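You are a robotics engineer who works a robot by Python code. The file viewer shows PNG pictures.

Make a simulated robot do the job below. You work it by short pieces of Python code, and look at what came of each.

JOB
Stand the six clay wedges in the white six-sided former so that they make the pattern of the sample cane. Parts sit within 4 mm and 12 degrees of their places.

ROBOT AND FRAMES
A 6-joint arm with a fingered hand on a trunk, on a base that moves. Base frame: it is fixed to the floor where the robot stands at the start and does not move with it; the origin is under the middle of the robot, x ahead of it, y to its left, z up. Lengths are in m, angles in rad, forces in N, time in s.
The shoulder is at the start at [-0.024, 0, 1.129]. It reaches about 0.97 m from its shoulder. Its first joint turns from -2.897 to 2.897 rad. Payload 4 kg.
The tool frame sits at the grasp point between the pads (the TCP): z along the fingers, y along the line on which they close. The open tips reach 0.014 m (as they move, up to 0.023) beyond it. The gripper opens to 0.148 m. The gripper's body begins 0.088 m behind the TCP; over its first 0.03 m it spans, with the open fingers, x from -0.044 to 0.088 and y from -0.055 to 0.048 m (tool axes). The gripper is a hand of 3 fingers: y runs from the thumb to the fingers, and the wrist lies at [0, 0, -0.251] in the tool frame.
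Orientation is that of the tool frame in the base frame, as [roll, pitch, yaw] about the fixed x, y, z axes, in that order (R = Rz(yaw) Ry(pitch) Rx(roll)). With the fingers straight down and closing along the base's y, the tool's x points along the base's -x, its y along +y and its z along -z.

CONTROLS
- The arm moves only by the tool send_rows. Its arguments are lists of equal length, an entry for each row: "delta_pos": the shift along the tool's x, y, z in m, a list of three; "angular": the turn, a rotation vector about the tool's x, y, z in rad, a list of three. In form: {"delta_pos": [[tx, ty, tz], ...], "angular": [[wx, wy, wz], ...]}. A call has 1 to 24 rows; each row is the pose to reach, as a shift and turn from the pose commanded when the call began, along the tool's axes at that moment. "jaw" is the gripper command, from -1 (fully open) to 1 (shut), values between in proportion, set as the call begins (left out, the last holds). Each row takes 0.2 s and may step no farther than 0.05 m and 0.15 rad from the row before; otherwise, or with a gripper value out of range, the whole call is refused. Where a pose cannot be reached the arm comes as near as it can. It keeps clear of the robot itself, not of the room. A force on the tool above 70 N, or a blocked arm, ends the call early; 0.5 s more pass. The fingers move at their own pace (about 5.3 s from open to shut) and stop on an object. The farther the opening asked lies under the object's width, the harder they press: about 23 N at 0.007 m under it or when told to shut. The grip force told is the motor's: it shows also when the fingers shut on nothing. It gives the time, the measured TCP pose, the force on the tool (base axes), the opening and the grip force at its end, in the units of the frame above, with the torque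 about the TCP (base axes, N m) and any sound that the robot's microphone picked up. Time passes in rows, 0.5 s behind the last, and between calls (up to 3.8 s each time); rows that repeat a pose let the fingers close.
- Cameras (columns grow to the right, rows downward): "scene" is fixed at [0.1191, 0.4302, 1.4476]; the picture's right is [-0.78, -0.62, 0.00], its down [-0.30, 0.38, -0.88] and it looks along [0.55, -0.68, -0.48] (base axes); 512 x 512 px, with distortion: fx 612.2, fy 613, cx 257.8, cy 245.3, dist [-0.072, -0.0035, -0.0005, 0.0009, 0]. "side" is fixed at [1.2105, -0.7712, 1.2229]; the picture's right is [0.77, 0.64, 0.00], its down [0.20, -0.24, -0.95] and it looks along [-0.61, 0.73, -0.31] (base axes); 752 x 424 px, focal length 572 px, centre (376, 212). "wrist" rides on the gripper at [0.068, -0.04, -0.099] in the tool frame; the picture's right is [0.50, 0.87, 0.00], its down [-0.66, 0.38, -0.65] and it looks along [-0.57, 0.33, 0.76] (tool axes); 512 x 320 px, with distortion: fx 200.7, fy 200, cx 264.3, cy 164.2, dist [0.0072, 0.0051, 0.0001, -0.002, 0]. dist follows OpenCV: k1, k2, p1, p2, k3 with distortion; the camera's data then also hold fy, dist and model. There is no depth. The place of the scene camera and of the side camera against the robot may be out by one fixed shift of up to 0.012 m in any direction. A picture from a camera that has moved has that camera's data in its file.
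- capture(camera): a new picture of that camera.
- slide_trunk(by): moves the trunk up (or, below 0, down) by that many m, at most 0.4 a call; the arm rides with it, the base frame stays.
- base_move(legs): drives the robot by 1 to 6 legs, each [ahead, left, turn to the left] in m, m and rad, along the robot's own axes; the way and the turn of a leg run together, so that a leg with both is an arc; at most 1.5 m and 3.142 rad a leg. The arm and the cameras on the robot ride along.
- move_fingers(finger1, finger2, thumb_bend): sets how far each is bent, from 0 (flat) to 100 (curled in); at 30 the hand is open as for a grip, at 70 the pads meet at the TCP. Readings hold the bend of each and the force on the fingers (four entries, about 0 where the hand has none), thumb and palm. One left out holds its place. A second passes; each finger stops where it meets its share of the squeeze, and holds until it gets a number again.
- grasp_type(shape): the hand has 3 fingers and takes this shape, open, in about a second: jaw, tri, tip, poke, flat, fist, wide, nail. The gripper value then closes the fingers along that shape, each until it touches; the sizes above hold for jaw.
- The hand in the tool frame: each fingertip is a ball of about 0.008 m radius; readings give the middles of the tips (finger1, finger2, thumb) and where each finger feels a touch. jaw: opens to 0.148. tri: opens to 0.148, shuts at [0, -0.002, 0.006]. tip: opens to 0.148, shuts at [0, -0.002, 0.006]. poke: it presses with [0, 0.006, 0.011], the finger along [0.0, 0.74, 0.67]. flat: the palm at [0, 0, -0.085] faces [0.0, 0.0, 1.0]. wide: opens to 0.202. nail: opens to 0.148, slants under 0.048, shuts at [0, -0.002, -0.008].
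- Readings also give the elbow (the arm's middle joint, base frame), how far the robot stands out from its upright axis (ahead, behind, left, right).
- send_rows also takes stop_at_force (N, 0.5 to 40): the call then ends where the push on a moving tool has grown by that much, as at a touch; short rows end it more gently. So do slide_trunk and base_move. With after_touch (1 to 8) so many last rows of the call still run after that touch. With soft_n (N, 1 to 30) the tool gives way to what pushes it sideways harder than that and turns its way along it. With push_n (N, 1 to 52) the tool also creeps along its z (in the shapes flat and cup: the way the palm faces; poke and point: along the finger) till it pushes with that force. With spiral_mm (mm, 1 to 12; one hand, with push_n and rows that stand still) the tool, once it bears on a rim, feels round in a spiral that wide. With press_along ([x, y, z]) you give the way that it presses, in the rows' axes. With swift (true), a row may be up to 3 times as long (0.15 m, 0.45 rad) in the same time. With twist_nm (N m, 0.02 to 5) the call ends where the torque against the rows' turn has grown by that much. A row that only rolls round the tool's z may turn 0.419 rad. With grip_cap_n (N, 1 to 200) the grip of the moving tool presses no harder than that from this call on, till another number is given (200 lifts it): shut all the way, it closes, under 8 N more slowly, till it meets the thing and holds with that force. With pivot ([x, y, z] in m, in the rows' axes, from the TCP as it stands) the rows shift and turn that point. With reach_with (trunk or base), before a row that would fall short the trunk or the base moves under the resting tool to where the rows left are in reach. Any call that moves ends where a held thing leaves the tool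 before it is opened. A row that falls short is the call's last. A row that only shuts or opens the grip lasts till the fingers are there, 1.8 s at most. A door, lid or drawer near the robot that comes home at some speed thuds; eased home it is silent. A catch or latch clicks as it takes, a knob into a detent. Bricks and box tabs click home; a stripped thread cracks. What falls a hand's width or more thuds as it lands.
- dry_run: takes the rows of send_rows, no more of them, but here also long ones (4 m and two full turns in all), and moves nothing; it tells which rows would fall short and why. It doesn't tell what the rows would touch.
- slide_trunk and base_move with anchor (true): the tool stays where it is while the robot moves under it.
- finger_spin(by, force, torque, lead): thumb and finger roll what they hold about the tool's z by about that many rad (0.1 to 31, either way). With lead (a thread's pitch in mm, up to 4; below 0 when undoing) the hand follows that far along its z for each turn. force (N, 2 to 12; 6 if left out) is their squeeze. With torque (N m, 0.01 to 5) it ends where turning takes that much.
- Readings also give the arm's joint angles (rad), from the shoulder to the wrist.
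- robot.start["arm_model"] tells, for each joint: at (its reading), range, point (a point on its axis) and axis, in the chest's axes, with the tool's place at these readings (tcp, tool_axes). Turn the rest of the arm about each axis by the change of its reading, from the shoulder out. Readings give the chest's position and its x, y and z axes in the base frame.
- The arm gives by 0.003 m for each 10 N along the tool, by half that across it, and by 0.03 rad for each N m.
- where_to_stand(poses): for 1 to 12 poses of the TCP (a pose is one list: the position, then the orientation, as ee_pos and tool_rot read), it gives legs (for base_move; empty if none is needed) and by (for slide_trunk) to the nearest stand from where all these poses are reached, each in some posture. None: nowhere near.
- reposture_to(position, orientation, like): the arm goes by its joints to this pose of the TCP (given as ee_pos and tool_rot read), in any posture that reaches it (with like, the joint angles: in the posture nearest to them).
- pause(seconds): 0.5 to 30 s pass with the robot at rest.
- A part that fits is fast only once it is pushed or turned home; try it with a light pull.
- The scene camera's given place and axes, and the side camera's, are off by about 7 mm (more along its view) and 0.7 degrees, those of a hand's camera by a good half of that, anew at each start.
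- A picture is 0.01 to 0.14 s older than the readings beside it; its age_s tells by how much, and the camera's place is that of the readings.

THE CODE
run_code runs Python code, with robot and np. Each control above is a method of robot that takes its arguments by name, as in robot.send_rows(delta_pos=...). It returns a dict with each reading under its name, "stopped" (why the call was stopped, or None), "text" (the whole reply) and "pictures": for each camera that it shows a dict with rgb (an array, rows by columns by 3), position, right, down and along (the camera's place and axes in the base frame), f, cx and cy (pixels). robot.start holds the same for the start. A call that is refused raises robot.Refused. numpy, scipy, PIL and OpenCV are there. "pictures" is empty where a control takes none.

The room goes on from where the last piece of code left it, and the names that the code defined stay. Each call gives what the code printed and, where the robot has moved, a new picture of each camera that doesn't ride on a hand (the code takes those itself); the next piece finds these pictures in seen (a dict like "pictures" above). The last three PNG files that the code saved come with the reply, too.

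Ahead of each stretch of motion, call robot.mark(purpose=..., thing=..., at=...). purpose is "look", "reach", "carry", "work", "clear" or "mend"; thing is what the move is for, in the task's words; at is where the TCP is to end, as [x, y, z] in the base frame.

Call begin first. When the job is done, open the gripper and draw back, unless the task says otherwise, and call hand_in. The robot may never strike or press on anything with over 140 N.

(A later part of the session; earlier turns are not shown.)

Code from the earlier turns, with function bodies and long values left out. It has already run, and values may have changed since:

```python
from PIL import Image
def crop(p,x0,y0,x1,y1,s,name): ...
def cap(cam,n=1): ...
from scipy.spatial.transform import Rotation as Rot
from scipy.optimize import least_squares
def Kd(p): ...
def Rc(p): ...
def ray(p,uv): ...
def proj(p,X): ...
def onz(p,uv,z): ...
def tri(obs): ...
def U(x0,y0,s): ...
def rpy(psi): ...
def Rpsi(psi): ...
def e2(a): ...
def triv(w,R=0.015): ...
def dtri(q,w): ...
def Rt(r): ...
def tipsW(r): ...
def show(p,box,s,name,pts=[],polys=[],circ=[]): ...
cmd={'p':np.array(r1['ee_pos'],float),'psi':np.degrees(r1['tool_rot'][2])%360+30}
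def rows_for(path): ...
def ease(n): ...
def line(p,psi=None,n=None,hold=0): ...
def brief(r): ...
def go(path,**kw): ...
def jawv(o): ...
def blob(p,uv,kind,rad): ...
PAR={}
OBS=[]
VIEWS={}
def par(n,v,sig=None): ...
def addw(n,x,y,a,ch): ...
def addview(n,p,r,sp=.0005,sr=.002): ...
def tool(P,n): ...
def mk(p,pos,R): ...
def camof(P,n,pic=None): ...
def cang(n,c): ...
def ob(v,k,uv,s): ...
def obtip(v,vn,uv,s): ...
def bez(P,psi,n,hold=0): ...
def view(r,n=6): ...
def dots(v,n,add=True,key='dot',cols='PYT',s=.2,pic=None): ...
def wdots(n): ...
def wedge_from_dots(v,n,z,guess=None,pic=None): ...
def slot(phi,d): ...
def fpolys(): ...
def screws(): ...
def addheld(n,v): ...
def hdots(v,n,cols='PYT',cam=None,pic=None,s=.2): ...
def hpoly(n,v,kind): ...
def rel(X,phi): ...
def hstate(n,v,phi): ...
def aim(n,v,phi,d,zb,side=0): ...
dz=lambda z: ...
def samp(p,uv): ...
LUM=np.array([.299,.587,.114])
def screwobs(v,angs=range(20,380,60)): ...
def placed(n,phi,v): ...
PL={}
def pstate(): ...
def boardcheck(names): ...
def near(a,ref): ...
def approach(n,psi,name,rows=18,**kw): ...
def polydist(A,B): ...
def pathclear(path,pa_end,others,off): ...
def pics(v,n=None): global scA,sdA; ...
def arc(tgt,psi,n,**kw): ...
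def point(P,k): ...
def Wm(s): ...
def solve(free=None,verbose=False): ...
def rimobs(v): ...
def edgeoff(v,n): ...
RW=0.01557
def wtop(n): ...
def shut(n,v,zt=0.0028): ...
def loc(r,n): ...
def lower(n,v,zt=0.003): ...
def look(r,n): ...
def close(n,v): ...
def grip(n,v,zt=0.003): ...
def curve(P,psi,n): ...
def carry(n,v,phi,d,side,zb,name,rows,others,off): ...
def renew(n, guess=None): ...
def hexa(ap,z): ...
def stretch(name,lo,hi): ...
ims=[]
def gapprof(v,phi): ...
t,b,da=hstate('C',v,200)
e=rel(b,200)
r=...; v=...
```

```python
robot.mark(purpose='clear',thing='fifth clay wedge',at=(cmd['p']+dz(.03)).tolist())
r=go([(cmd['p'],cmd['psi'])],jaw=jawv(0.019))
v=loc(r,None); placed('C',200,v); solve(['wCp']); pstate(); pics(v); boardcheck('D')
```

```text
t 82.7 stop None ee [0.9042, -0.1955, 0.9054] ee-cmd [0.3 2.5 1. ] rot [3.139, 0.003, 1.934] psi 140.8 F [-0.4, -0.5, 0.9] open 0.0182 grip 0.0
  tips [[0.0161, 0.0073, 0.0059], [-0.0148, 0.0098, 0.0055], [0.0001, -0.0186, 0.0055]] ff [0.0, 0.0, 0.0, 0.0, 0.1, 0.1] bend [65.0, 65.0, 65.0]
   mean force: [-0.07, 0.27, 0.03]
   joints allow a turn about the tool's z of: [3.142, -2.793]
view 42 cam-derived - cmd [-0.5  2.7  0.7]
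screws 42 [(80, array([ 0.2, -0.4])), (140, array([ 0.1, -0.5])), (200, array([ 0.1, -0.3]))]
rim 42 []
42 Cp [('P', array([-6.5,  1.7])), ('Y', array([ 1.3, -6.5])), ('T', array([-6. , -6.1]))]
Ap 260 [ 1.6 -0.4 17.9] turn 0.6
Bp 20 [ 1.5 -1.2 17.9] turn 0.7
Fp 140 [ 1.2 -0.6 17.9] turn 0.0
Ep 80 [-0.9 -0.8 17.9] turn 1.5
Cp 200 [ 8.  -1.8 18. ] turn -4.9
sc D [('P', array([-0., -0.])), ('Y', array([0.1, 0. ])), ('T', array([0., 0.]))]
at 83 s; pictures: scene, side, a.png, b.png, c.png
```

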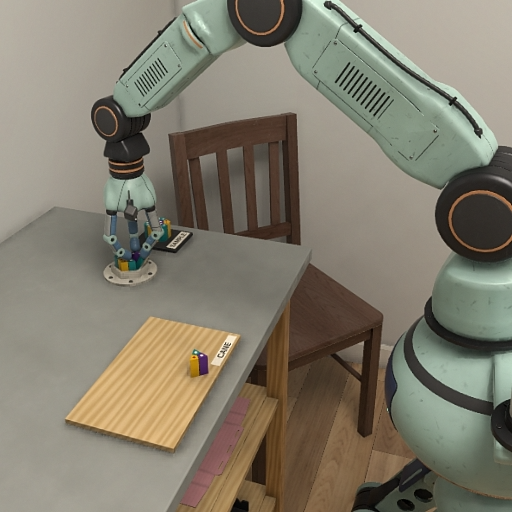

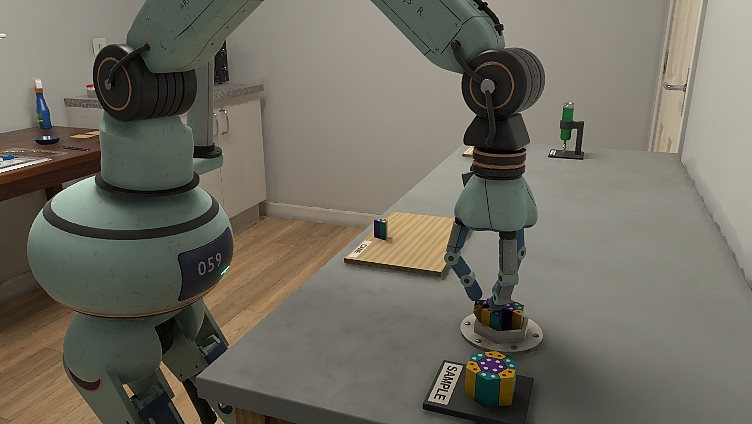

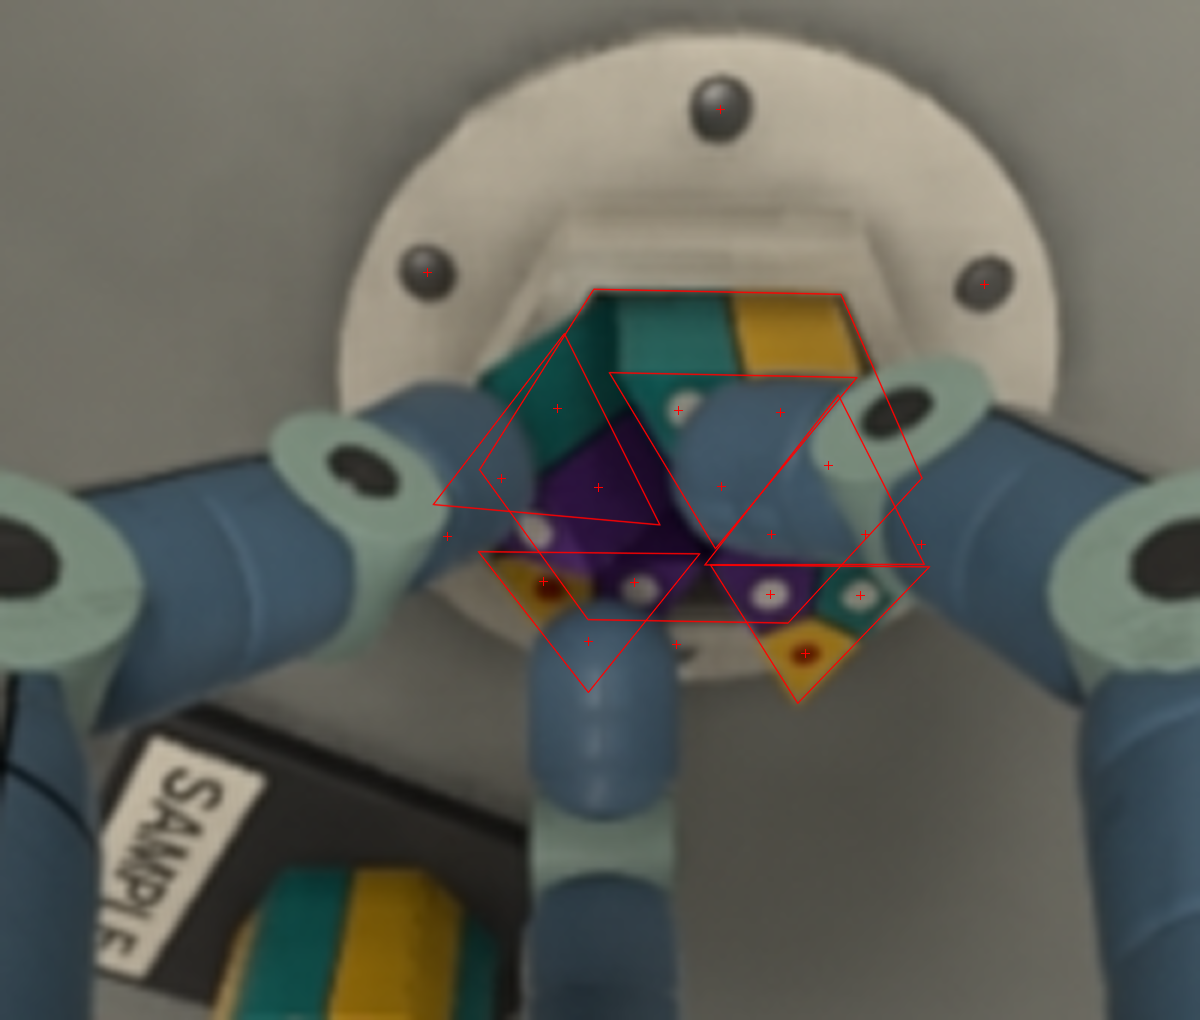

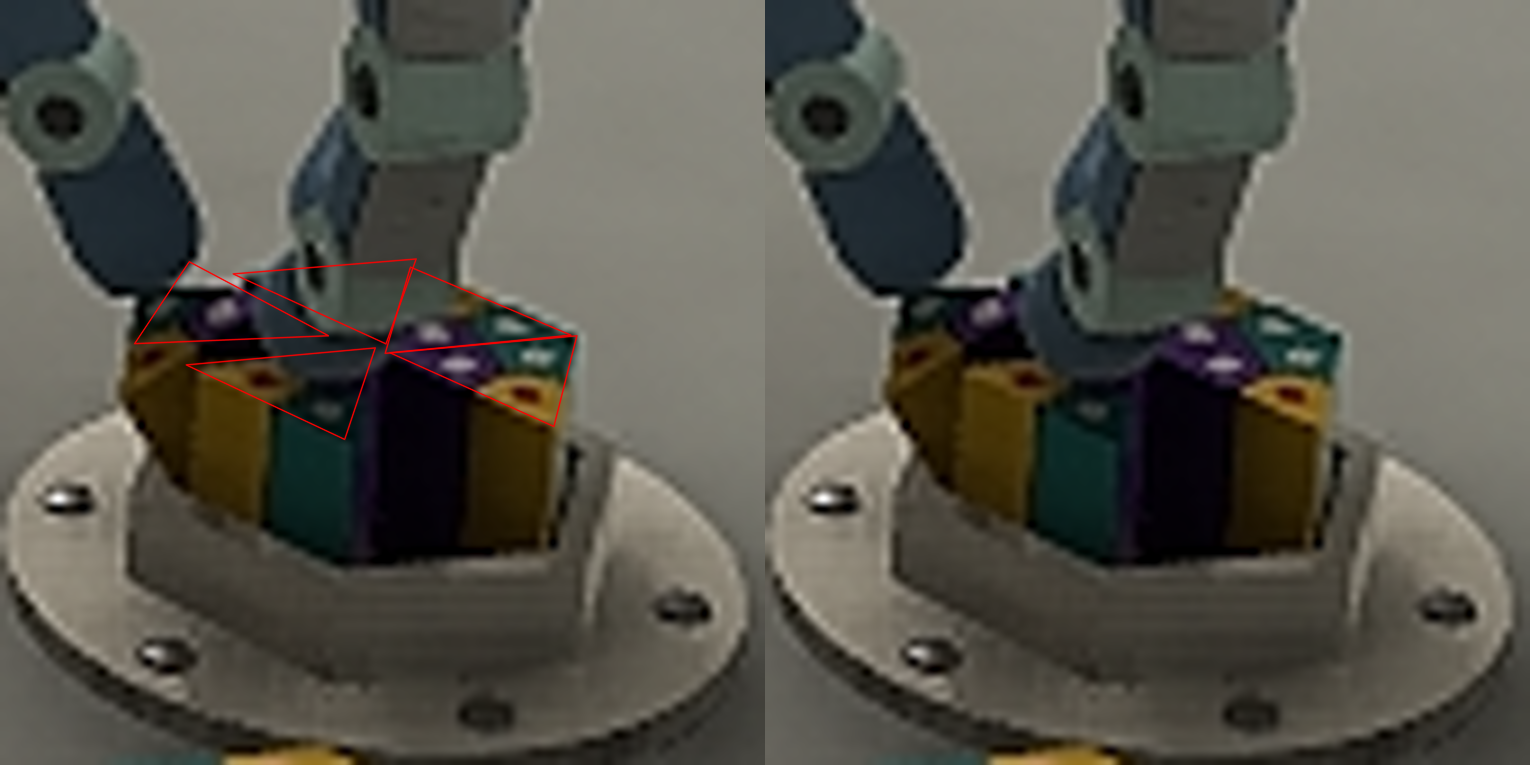

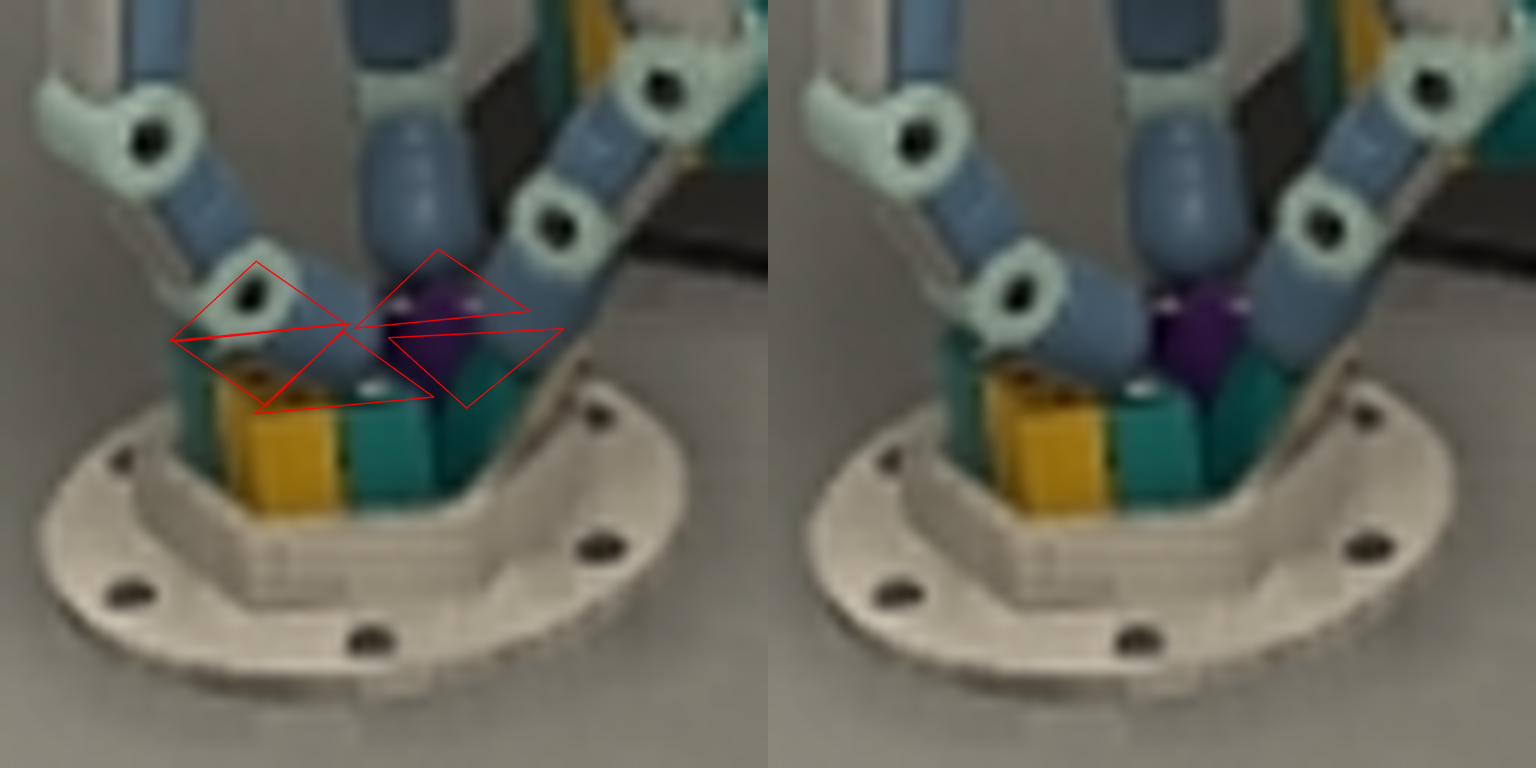

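```python
OBS[:]=[o for o in OBS if not(o[1][0]=='dot' and o[1][1]=='Cp')]; del PL['Cp']
sdA=cap('side',12); scA=cap('scene',12); VIEWS[v]['p']=cap('wrist',12); vC=v
def bright(c,g=0.6): return (255*(c/255.)**g).astype(np.uint8)
def trio(v,polys=[],pts=[],circ=[]):
    Image.fromarray(bright(show(camof(PAR,v),(215,90,315,180),12,None,pts,polys,circ))).save('a.png')
    Image.fromarray(bright(show(camof(PAR,'sd',sdA),(462,280,532,340),18,None,pts,polys,circ))).save('b.png')
    Image.fromarray(bright(show(camof(PAR,'sc',scA),(108,234,162,282),20,None,pts,polys,circ))).save('c.png')
trio(v)
```

```text
at 83 s; pictures: a.png, b.png, c.png
```

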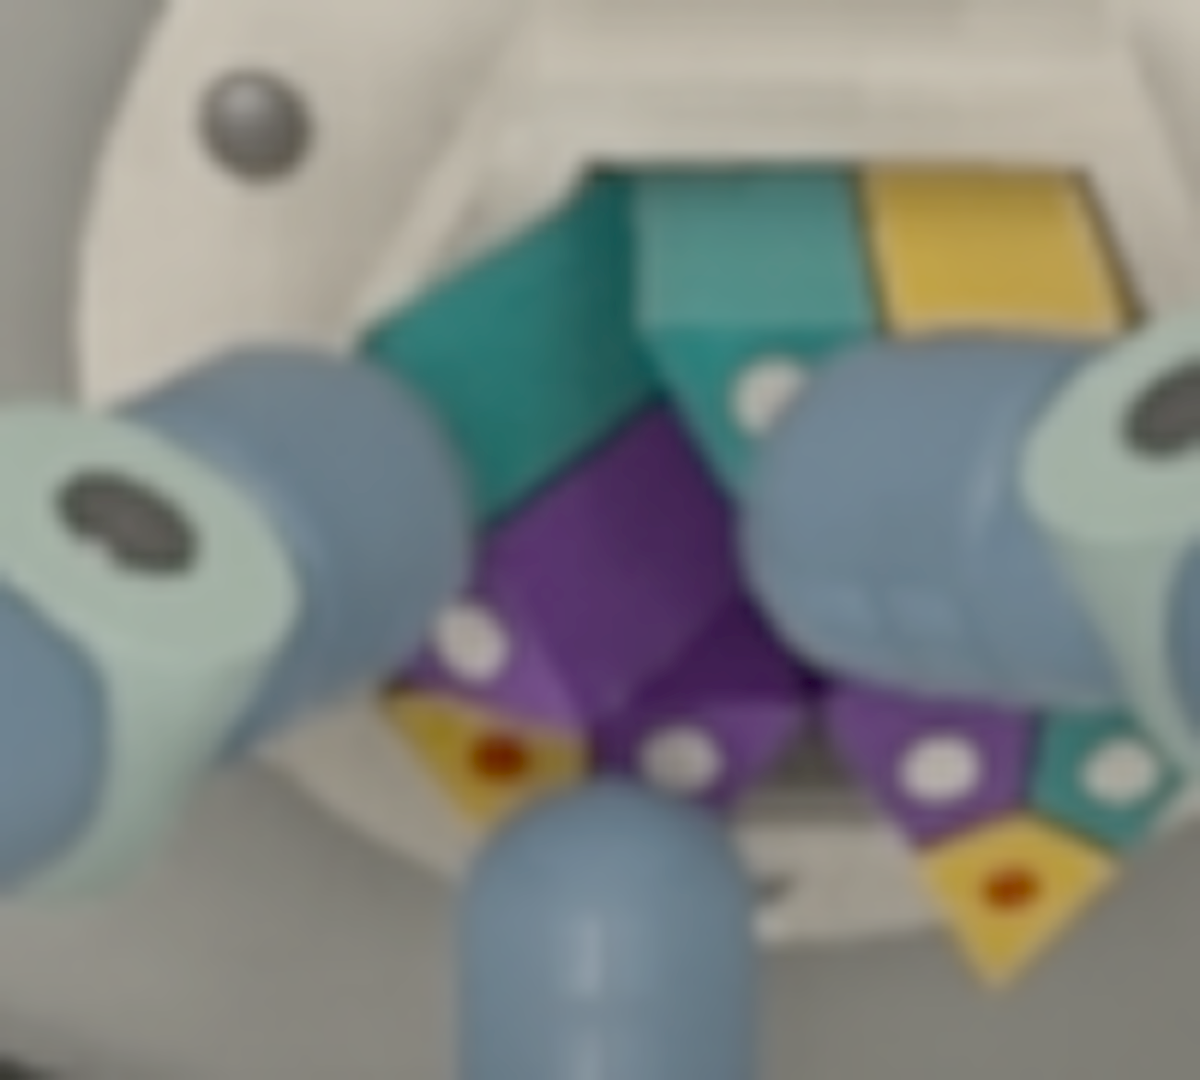

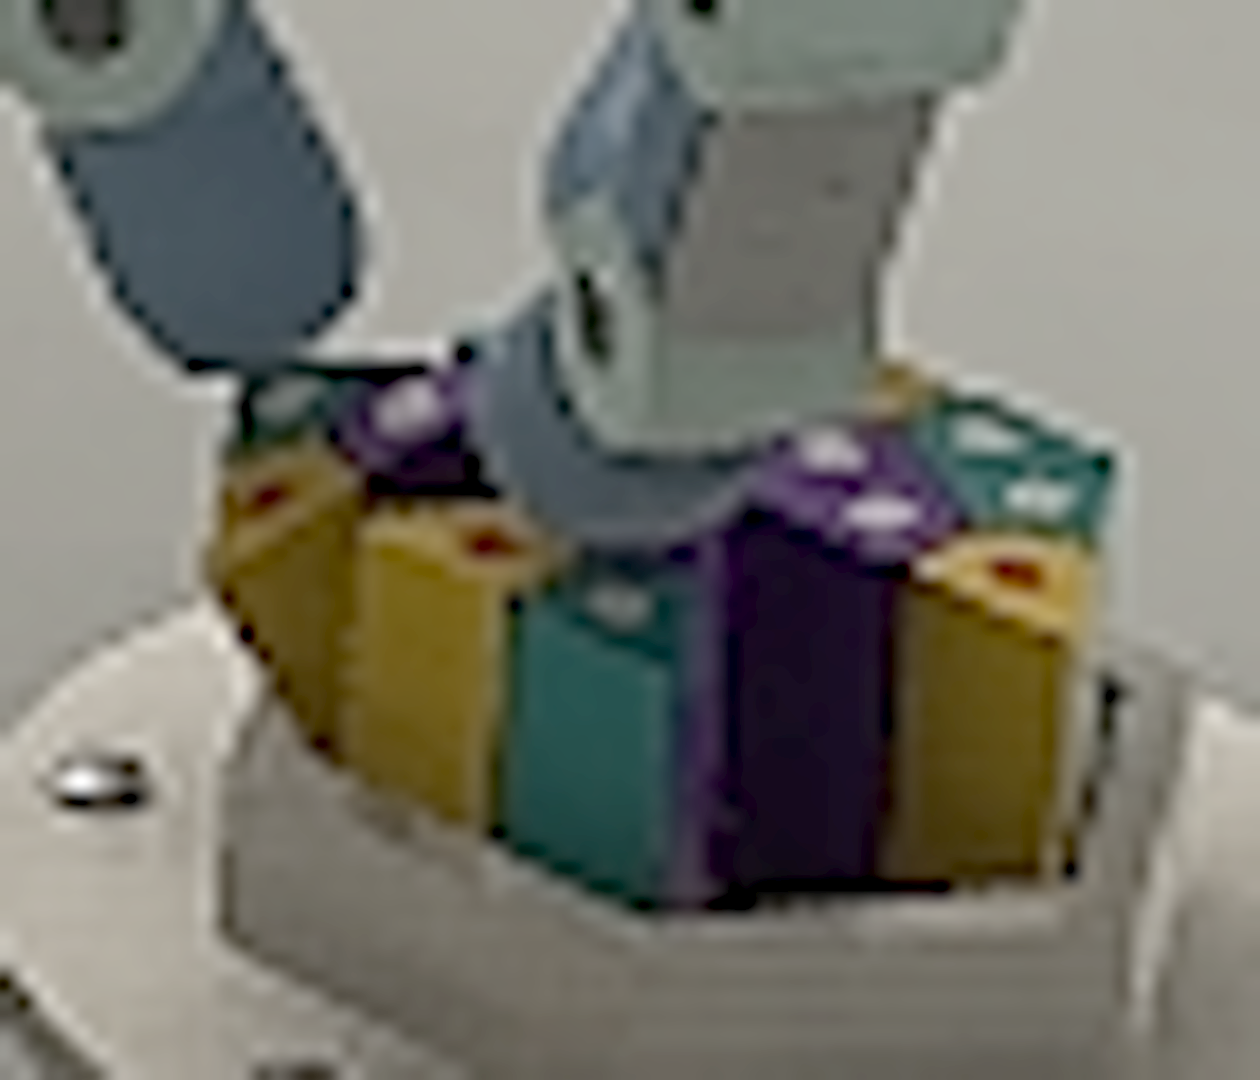

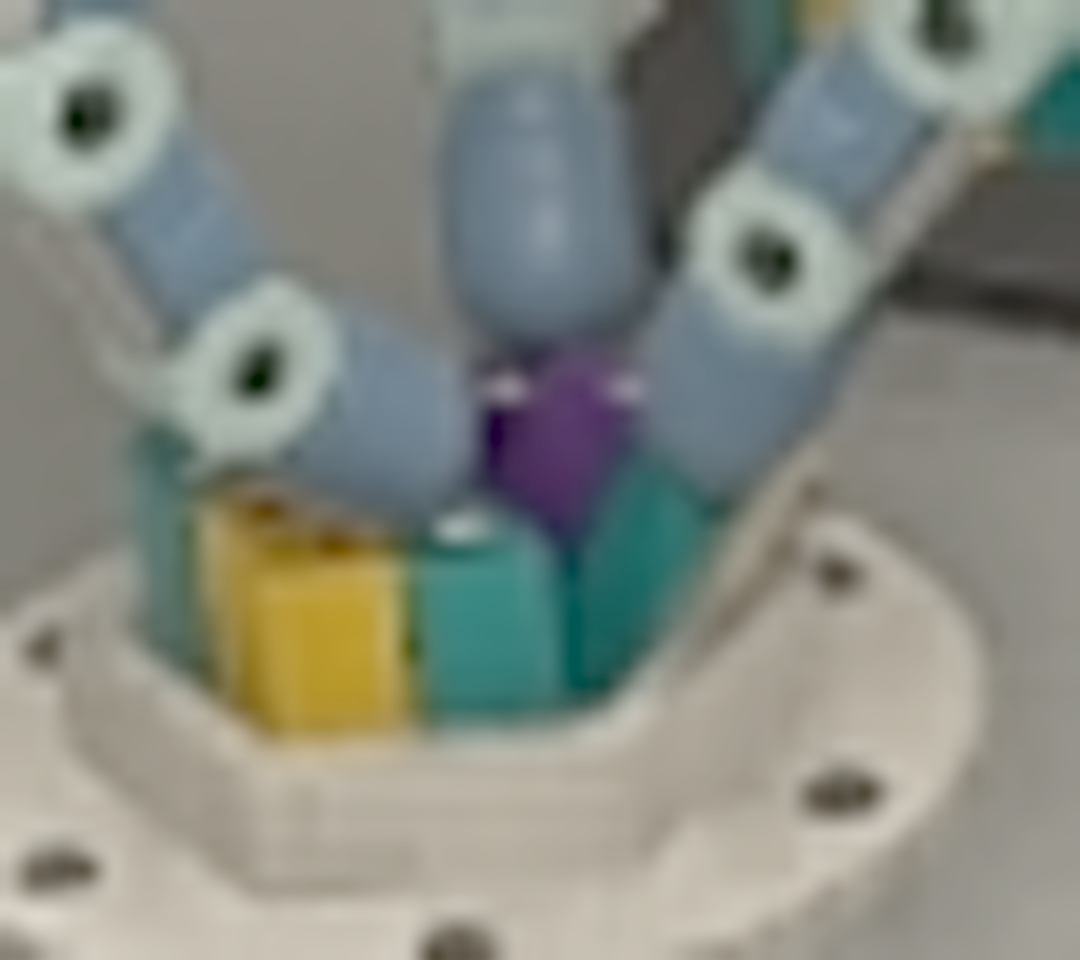

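```python
uw_=U(215,90,12); us_=U(462,280,18); uc_=U(108,234,20)
f=PAR['fm']; a200=200+f[2]+10; B200=np.array([np.r_[e2(a200),0],np.r_[e2(a200+90),0],[0,0,1]]).T; O=np.r_[f[:2],f[5]]
def loc200(X): return (1000*(np.atleast_2d(X)-O)@B200).round(1)
def cpts(x,kind,cols='PYT'):
    rad={'dot':PAR['wg'][1],'top':RW,'bot':RW}[kind]; q=np.array([np.r_[rad*e2(180+cang('C',c)),-.016 if kind=='bot' else .016] for c in cols])
    return O+(x[:3]+Rot.from_rotvec(x[3:]).apply(q))@B200.T
def fitC(L,x0):
    def res(x): return np.concatenate([(proj(camof(PAR,k),cpts(x,kind,c))[0]-uv)/s for k,kind,c,uv,s in L])
    s=least_squares(res,x0,x_scale='jac'); print(s.fun.round(1)); x=s.x
    print('centre',(1000*x[:3]).round(1),'rot',np.degrees(x[3:]).round(1)); print('top\n',loc200(cpts(x,'top')),'\nbot\n',loc200(cpts(x,'bot'))); return x
xC=fitC([(v,'dot','P',uw_(470,641),.3),(v,'top','T',uw_(357,345),.6),(v,'top','P',uw_(592,738),1.),('sd','dot','P',us_(410,405),.3),('sd','dot','T',us_(287,407),.3),('sd','dot','Y',us_(268,496),.3),('sd','top','Y',us_(201,572),.6),('sc','dot','P',uc_(626,385),.4)],np.array([.022,0,.006,0,.6,0]))
print('tips\n',loc200([point(PAR,('tip',v,i)) for i in range(3)]))
renew('Ap',0.0012*e2(340)); renew('Fp'); renew('Ep')
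for k,q in {('dot','Ap','P'):(681,759),('dot','Ap','Y'):(498,759),('dot','Bp','P'):(940,770),('dot','Bp','T'):(1120,773),('dot','Bp','Y'):(1011,888),('dot','Fp','T'):(775,401)}.items(): ob(v,k,uw_(*q),.3)
ob(v,('top','Fp','T'),uw_(630,327),.8)
for k,q in {('dot','Ap','Y'):(490,542),('dot','Ap','T'):(621,603),('dot','Ep','P'):(832,450),('dot','Ep','T'):(985,437)}.items(): ob('sd',k,us_(*q),.3)
ob('sc',('dot','Fp','T'),uc_(461,525),.3); ob('sc',('dot','Ep','Y'),uc_(268,508),.4); ob('sc',('dot','Fp','Y'),uc_(338,536),.5)
solve(['w'+n for n in PL]); pstate()
def cpolys(x): T=cpts(x,'top');B=cpts(x,'bot'); return [T,B]+[np.array([a,b]) for a,b in zip(T,B)]
trio(v,cpolys(xC),[wdots(n) for n in PL],[(point(PAR,('tip',v,i)),.008) for i in range(3)])
```

```text
[ 0.3  1.6 -0.7 -2.6  0.3  0.   0.5  1.  -0.3 -1.1  0.7 -0.3 -0.1  0.4  2.   1.4]
centre [20.3  3.6  4.9] rot [-8.2 24.6  5.2]
top
 [[12.8  5.3 25.8]
 [32.3 19.9 14.4]
 [35.5 -6.7 17.6]] 
bot
 [[ -0.3   0.2  -3. ]
 [ 19.3  14.8 -14.4]
 [ 22.5 -11.7 -11.2]]
tips
 [[  9.3 -18.   30.4]
 [  6.2  12.8  30.8]
 [ 34.9  -1.5  30.8]]
Ap 260 [ 1.5  1.  17.9] turn 1.2
Bp 20 [ 1.5 -1.3 17.9] turn 0.6
Fp 140 [ 1.6 -1.6 18.1] turn 1.6
Ep 80 [-0.3 -1.8 17.9] turn 0.6
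at 83 s; pictures: a.png, b.png, c.png
```

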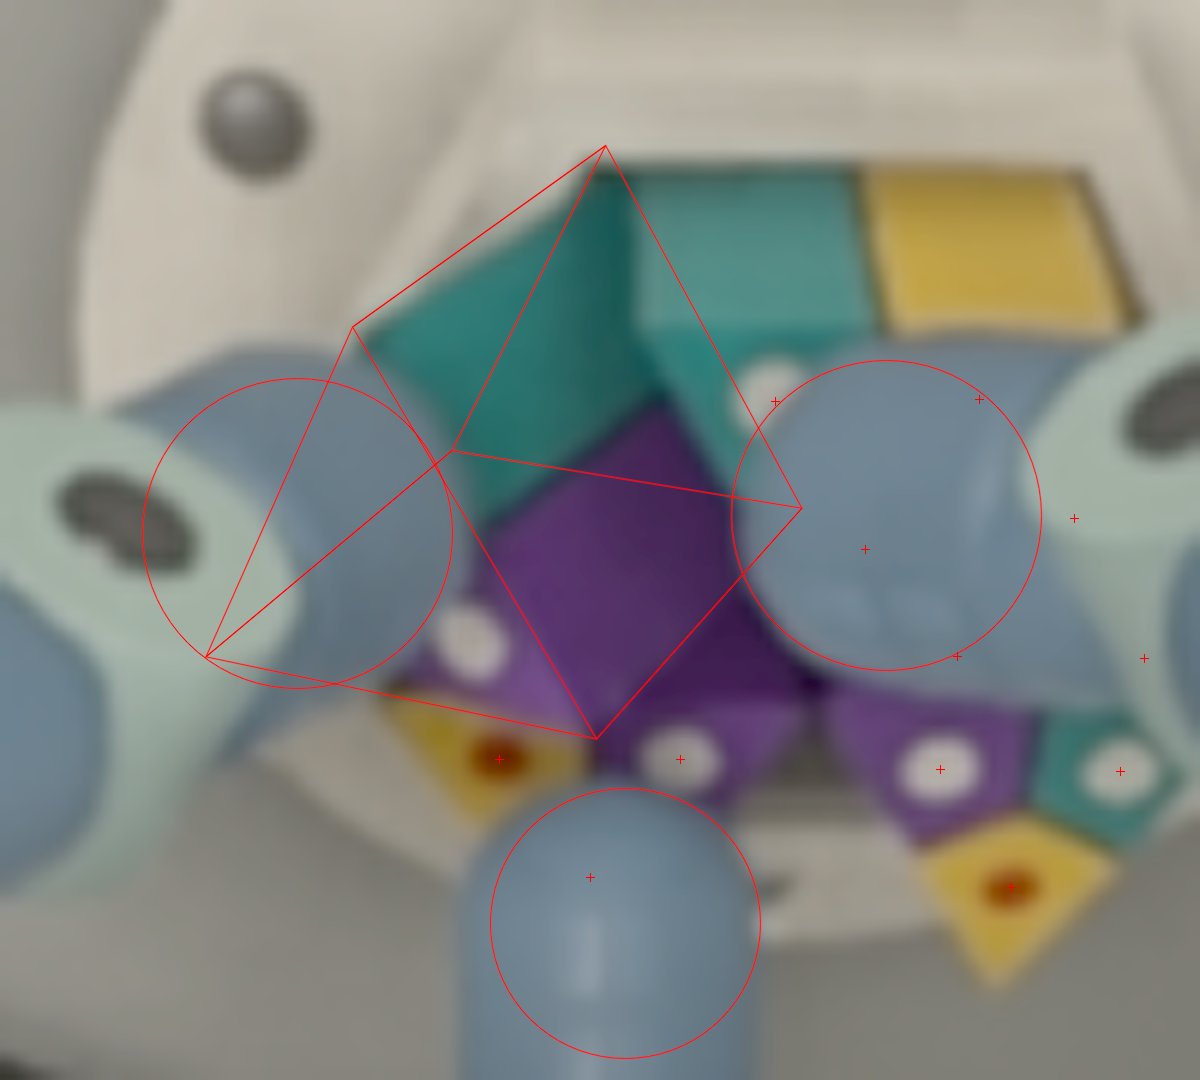

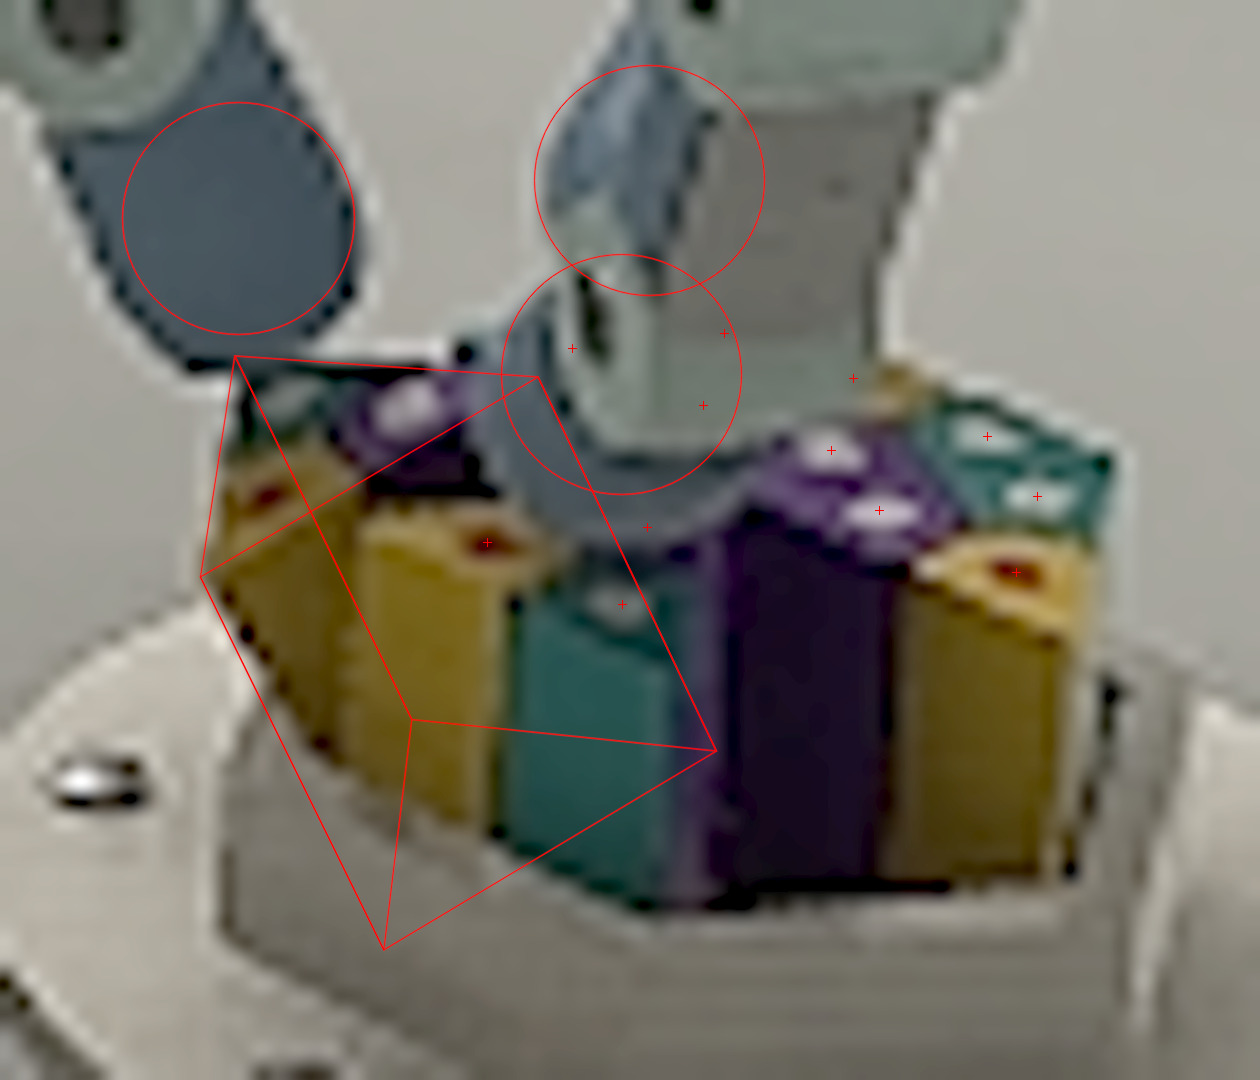

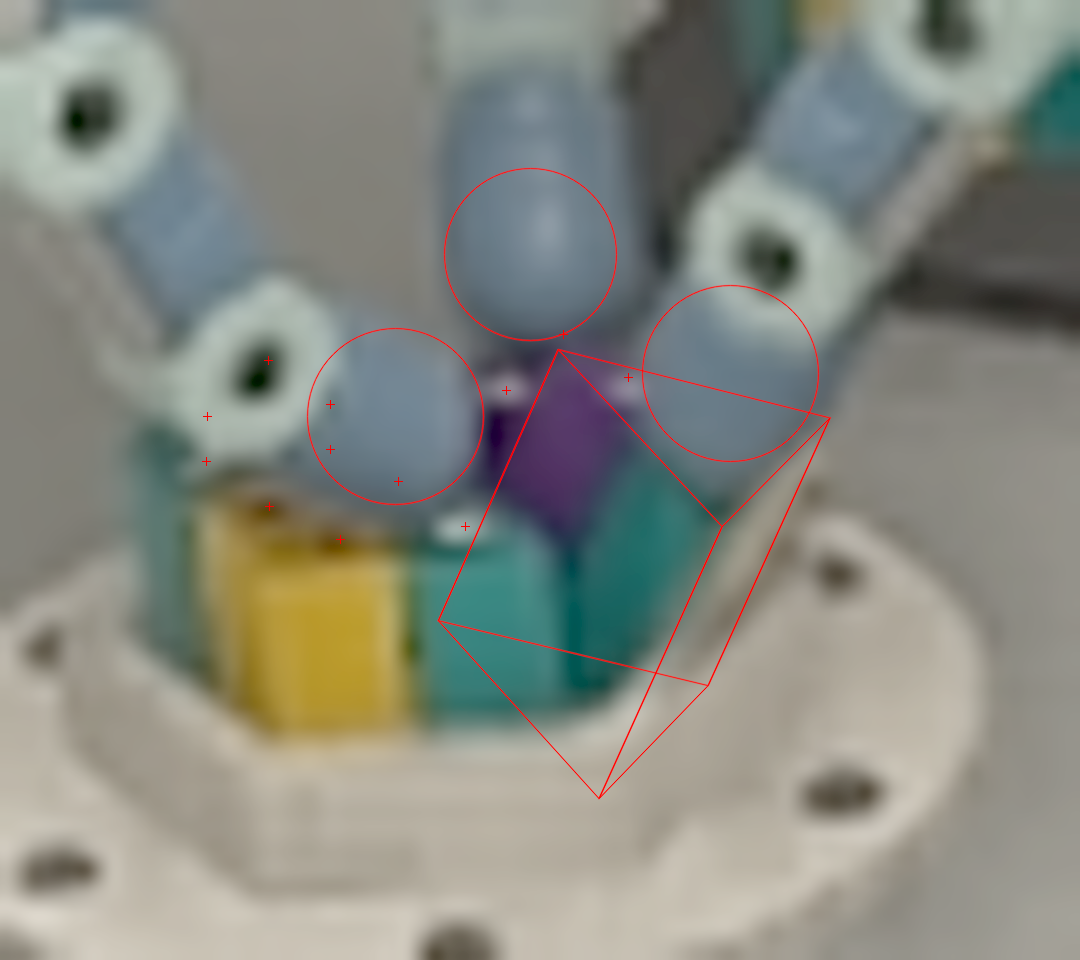

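```python
def fitC(L,E,x0):
    def res(x):
        out=[(proj(camof(PAR,k),cpts(x,kind,c))[0]-uv)/s for k,kind,c,uv,s in L]
        for k,cols,uv,s in E:
            a,b=proj(camof(PAR,k),[cpts(x,'top',cols).mean(0),cpts(x,'bot',cols).mean(0)]); t=(b-a)/np.linalg.norm(b-a); out.append([(t[0]*(uv-a)[1]-t[1]*(uv-a)[0])/s])
        return np.concatenate(out)
    s=least_squares(res,x0,x_scale='jac'); print(s.fun.round(1)); x=s.x
    print('centre',(1000*x[:3]).round(1),'rot',np.degrees(x[3:]).round(1)); print('top\n',loc200(cpts(x,'top')),'\nbot\n',loc200(cpts(x,'bot'))); return x
xC=fitC([(v,'dot','P',uw_(470,641),.3),(v,'top','P',uw_(592,738),1.),('sd','dot','P',us_(410,405),.3),('sd','dot','T',us_(287,407),.3),('sd','dot','Y',us_(268,496),.3),('sd','top','Y',us_(201,572),.6),('sc','dot','P',uc_(626,385),.4)],
 [(v,'T',uw_(380,322),.4),(v,'T',uw_(540,222),.4),(v,'TP',uw_(490,528),.3),(v,'TP',uw_(655,403),.3),('sd','Y',us_(240,640),.5),('sd','Y',us_(305,738),.5)],xC)
trio(v,cpolys(xC))
```

```text
[ 0.5  1.3  0.   0.4  0.5  0.2  0.5 -0.5  1.  -0.4  0.   0.4  1.9  1.3  2.4  0.8 -0.3 -0.9 -0.4 -1.4]
centre [19.4  3.7  5.1] rot [-7.  27.9  4.3]
top
 [[13.1  5.2 26.5]
 [32.3 19.5 14.2]
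 [35.  -7.2 16.8]] 
bot
 [[ -1.7   0.9  -1.6]
 [ 17.5  15.2 -13.9]
 [ 20.2 -11.5 -11.2]]
at 83 s; pictures: a.png, b.png, c.png
```

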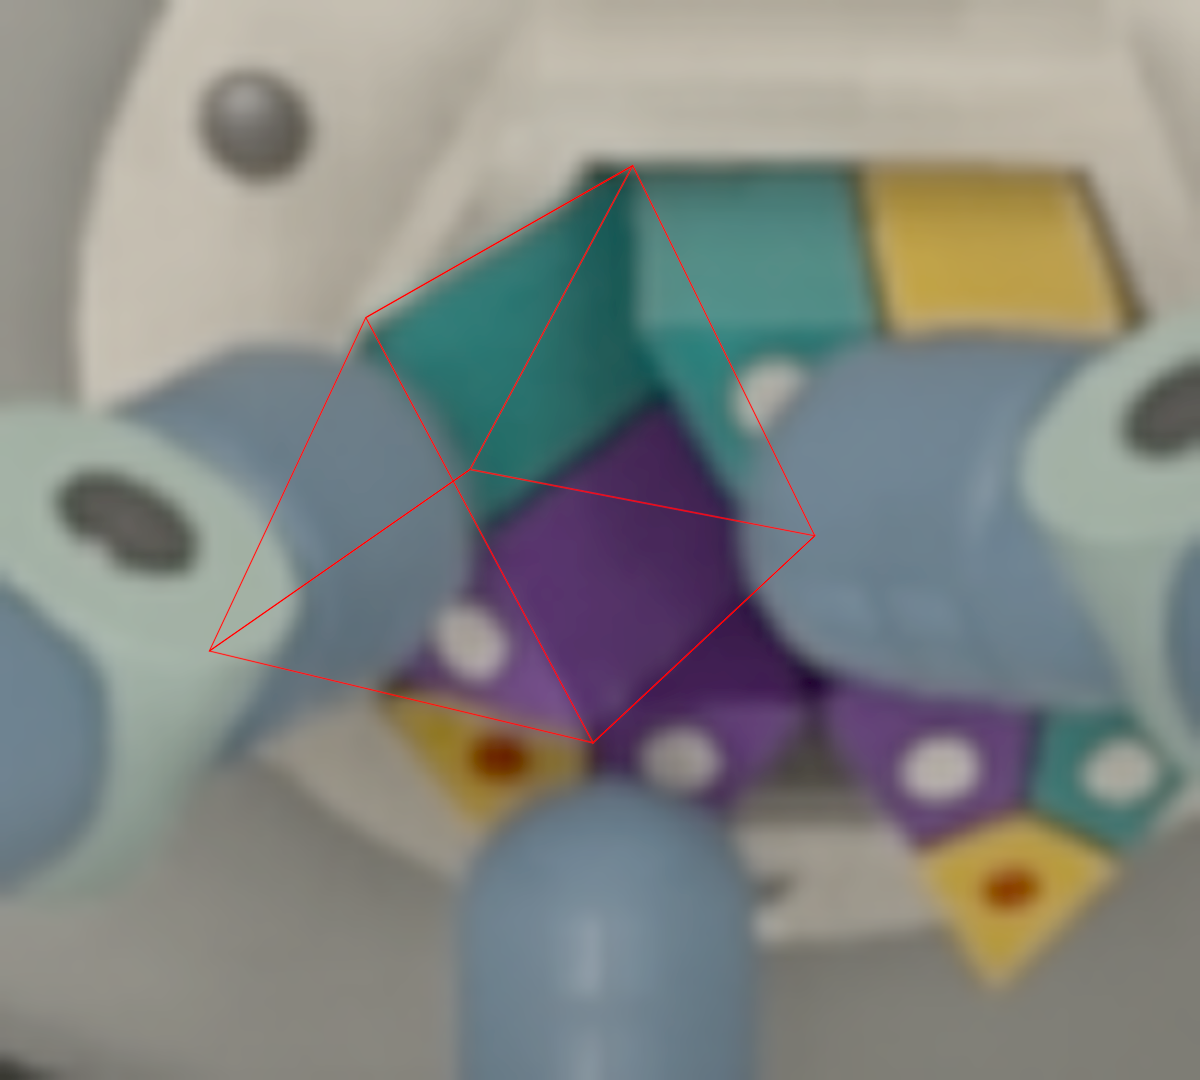

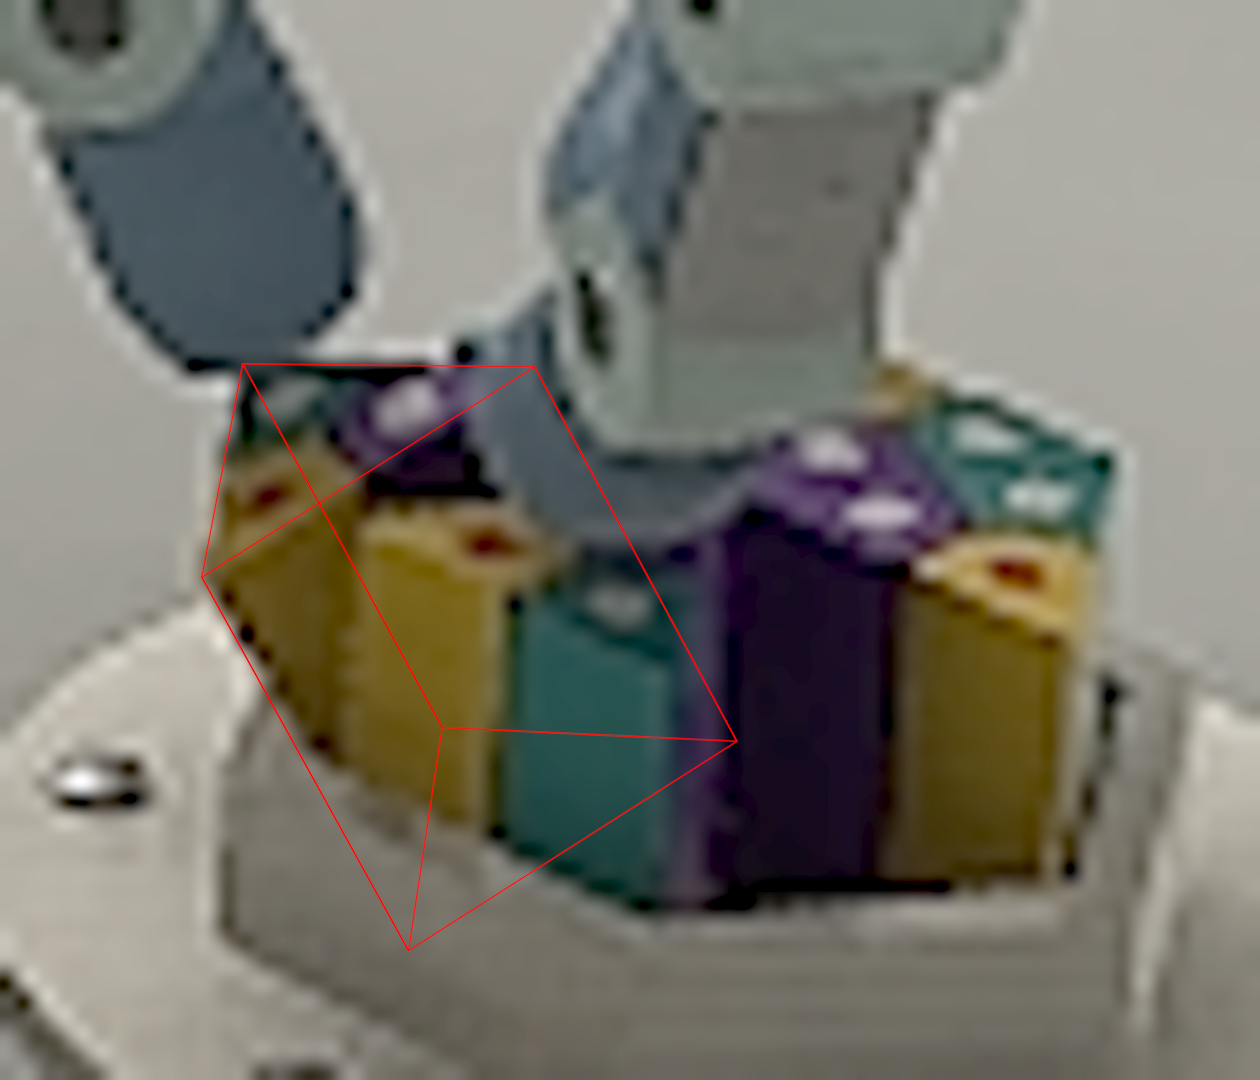

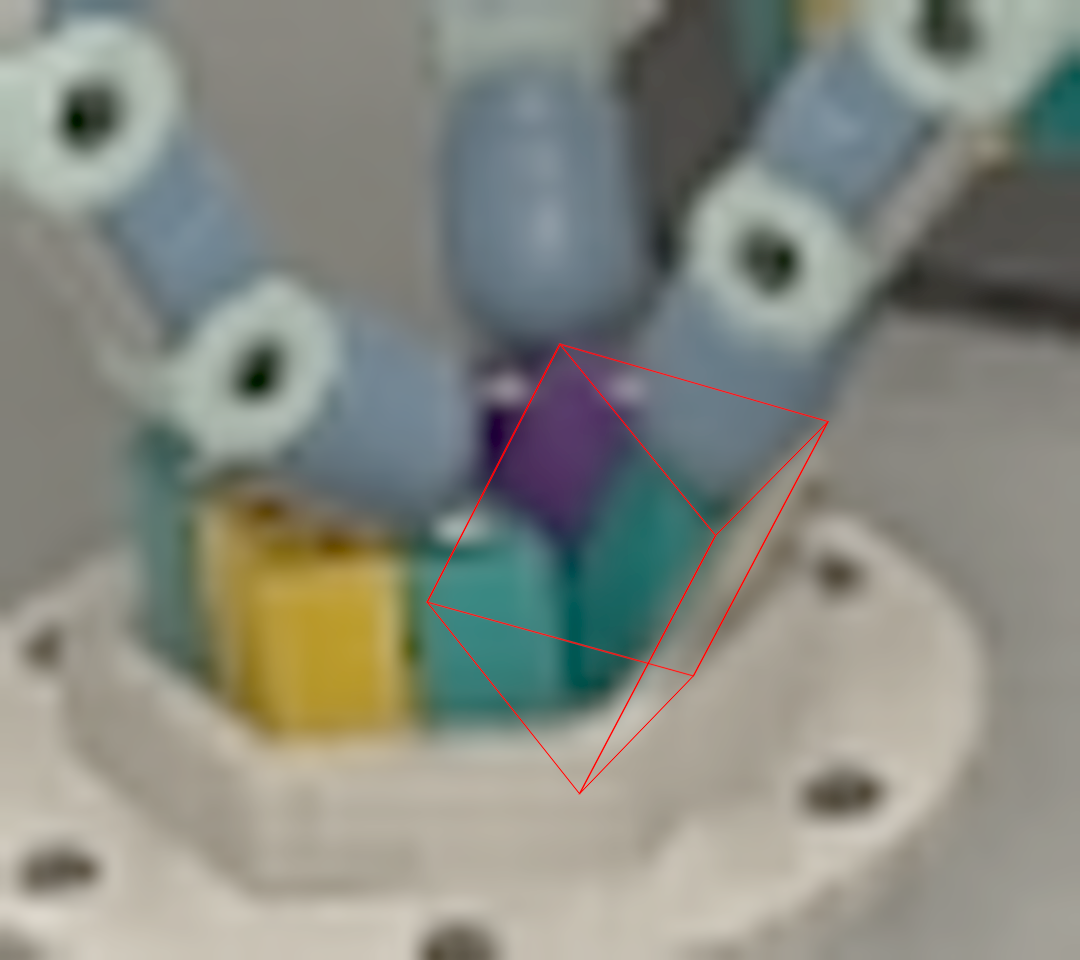

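```python
tp,_=tool(PAR,v); cur=loc200(tp)[0]; print(cur)
def to200(q,v): return cmd['p']+(O+B200@np.array(q)/1000-tool(PAR,v)[0])
tgt=to200([-2,4.5,cur[2]+1],v)
robot.mark(purpose='mend',thing='fifth clay wedge, leaning on the wall',at=(O+B200@np.array([-18,1,22])/1000).tolist())
p0=cmd['p'].copy()
path=[(p0+dz(.004),cmd['psi']),(p0+dz(.007),cmd['psi'])]+[(p0+(tgt-p0)*s+dz(.007*(1-s*s)),cmd['psi']) for s in ease(9)]
r=go(path,jaw=jawv(0.084))
v=loc(r,None); print('tips\n',loc200([point(PAR,('tip',v,i)) for i in range(3)]))
sdA=cap('side',8); scA=cap('scene',8); C3=[(point(PAR,('tip',v,i)),.008) for i in range(3)]
Image.fromarray(bright(show(camof(PAR,v),(140,50,340,210),6,None,[wdots(n) for n in PL],cpolys(xC),C3),.8)).save('a.png')
Image.fromarray(bright(show(camof(PAR,'sd',sdA),(445,265,550,350),12,None,[],cpolys(xC),C3),.8)).save('b.png')
Image.fromarray(bright(show(camof(PAR,v),(170,70,290,180),10,None),.8)).save('c.png')
```

```text
[16.3 -1.8 36.3]
t 85.2 stop None ee [0.9242, -0.1959, 0.9061] ee-cmd [0.9 1.9 0.7] rot [3.141, 0.001, 1.924] psi 140.2 F [-0.3, 0.6, 0.8] open 0.0835 grip 0.0
  tips [[0.043, 0.0261, 0.0057], [-0.0427, 0.0251, 0.0058], [0.0001, -0.0509, 0.0057]] ff [0.1, 0.1, 0.0, 0.1, 0.0, 0.1] bend [48.0, 48.0, 47.0]
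   joints allow a turn about the tool's z of: [3.142, -2.793]
view 43 cam-derived - cmd [-0.9  2.   1.4]
screws 43 [(20, array([-0. ,  0.7])), (80, array([-0.3,  0.8])), (140, array([-0.3,  0.8])), (200, array([-0.2,  0.7]))]
rim 43 [(50, 0.5, 0.3), (290, 0.5, 0.5)]
tips
 [[-27.4 -38.8  31.2]
 [-27.4  46.9  31.2]
 [ 49.1   5.   31.2]]
at 85 s; pictures: scene, side, a.png, b.png, c.png
```

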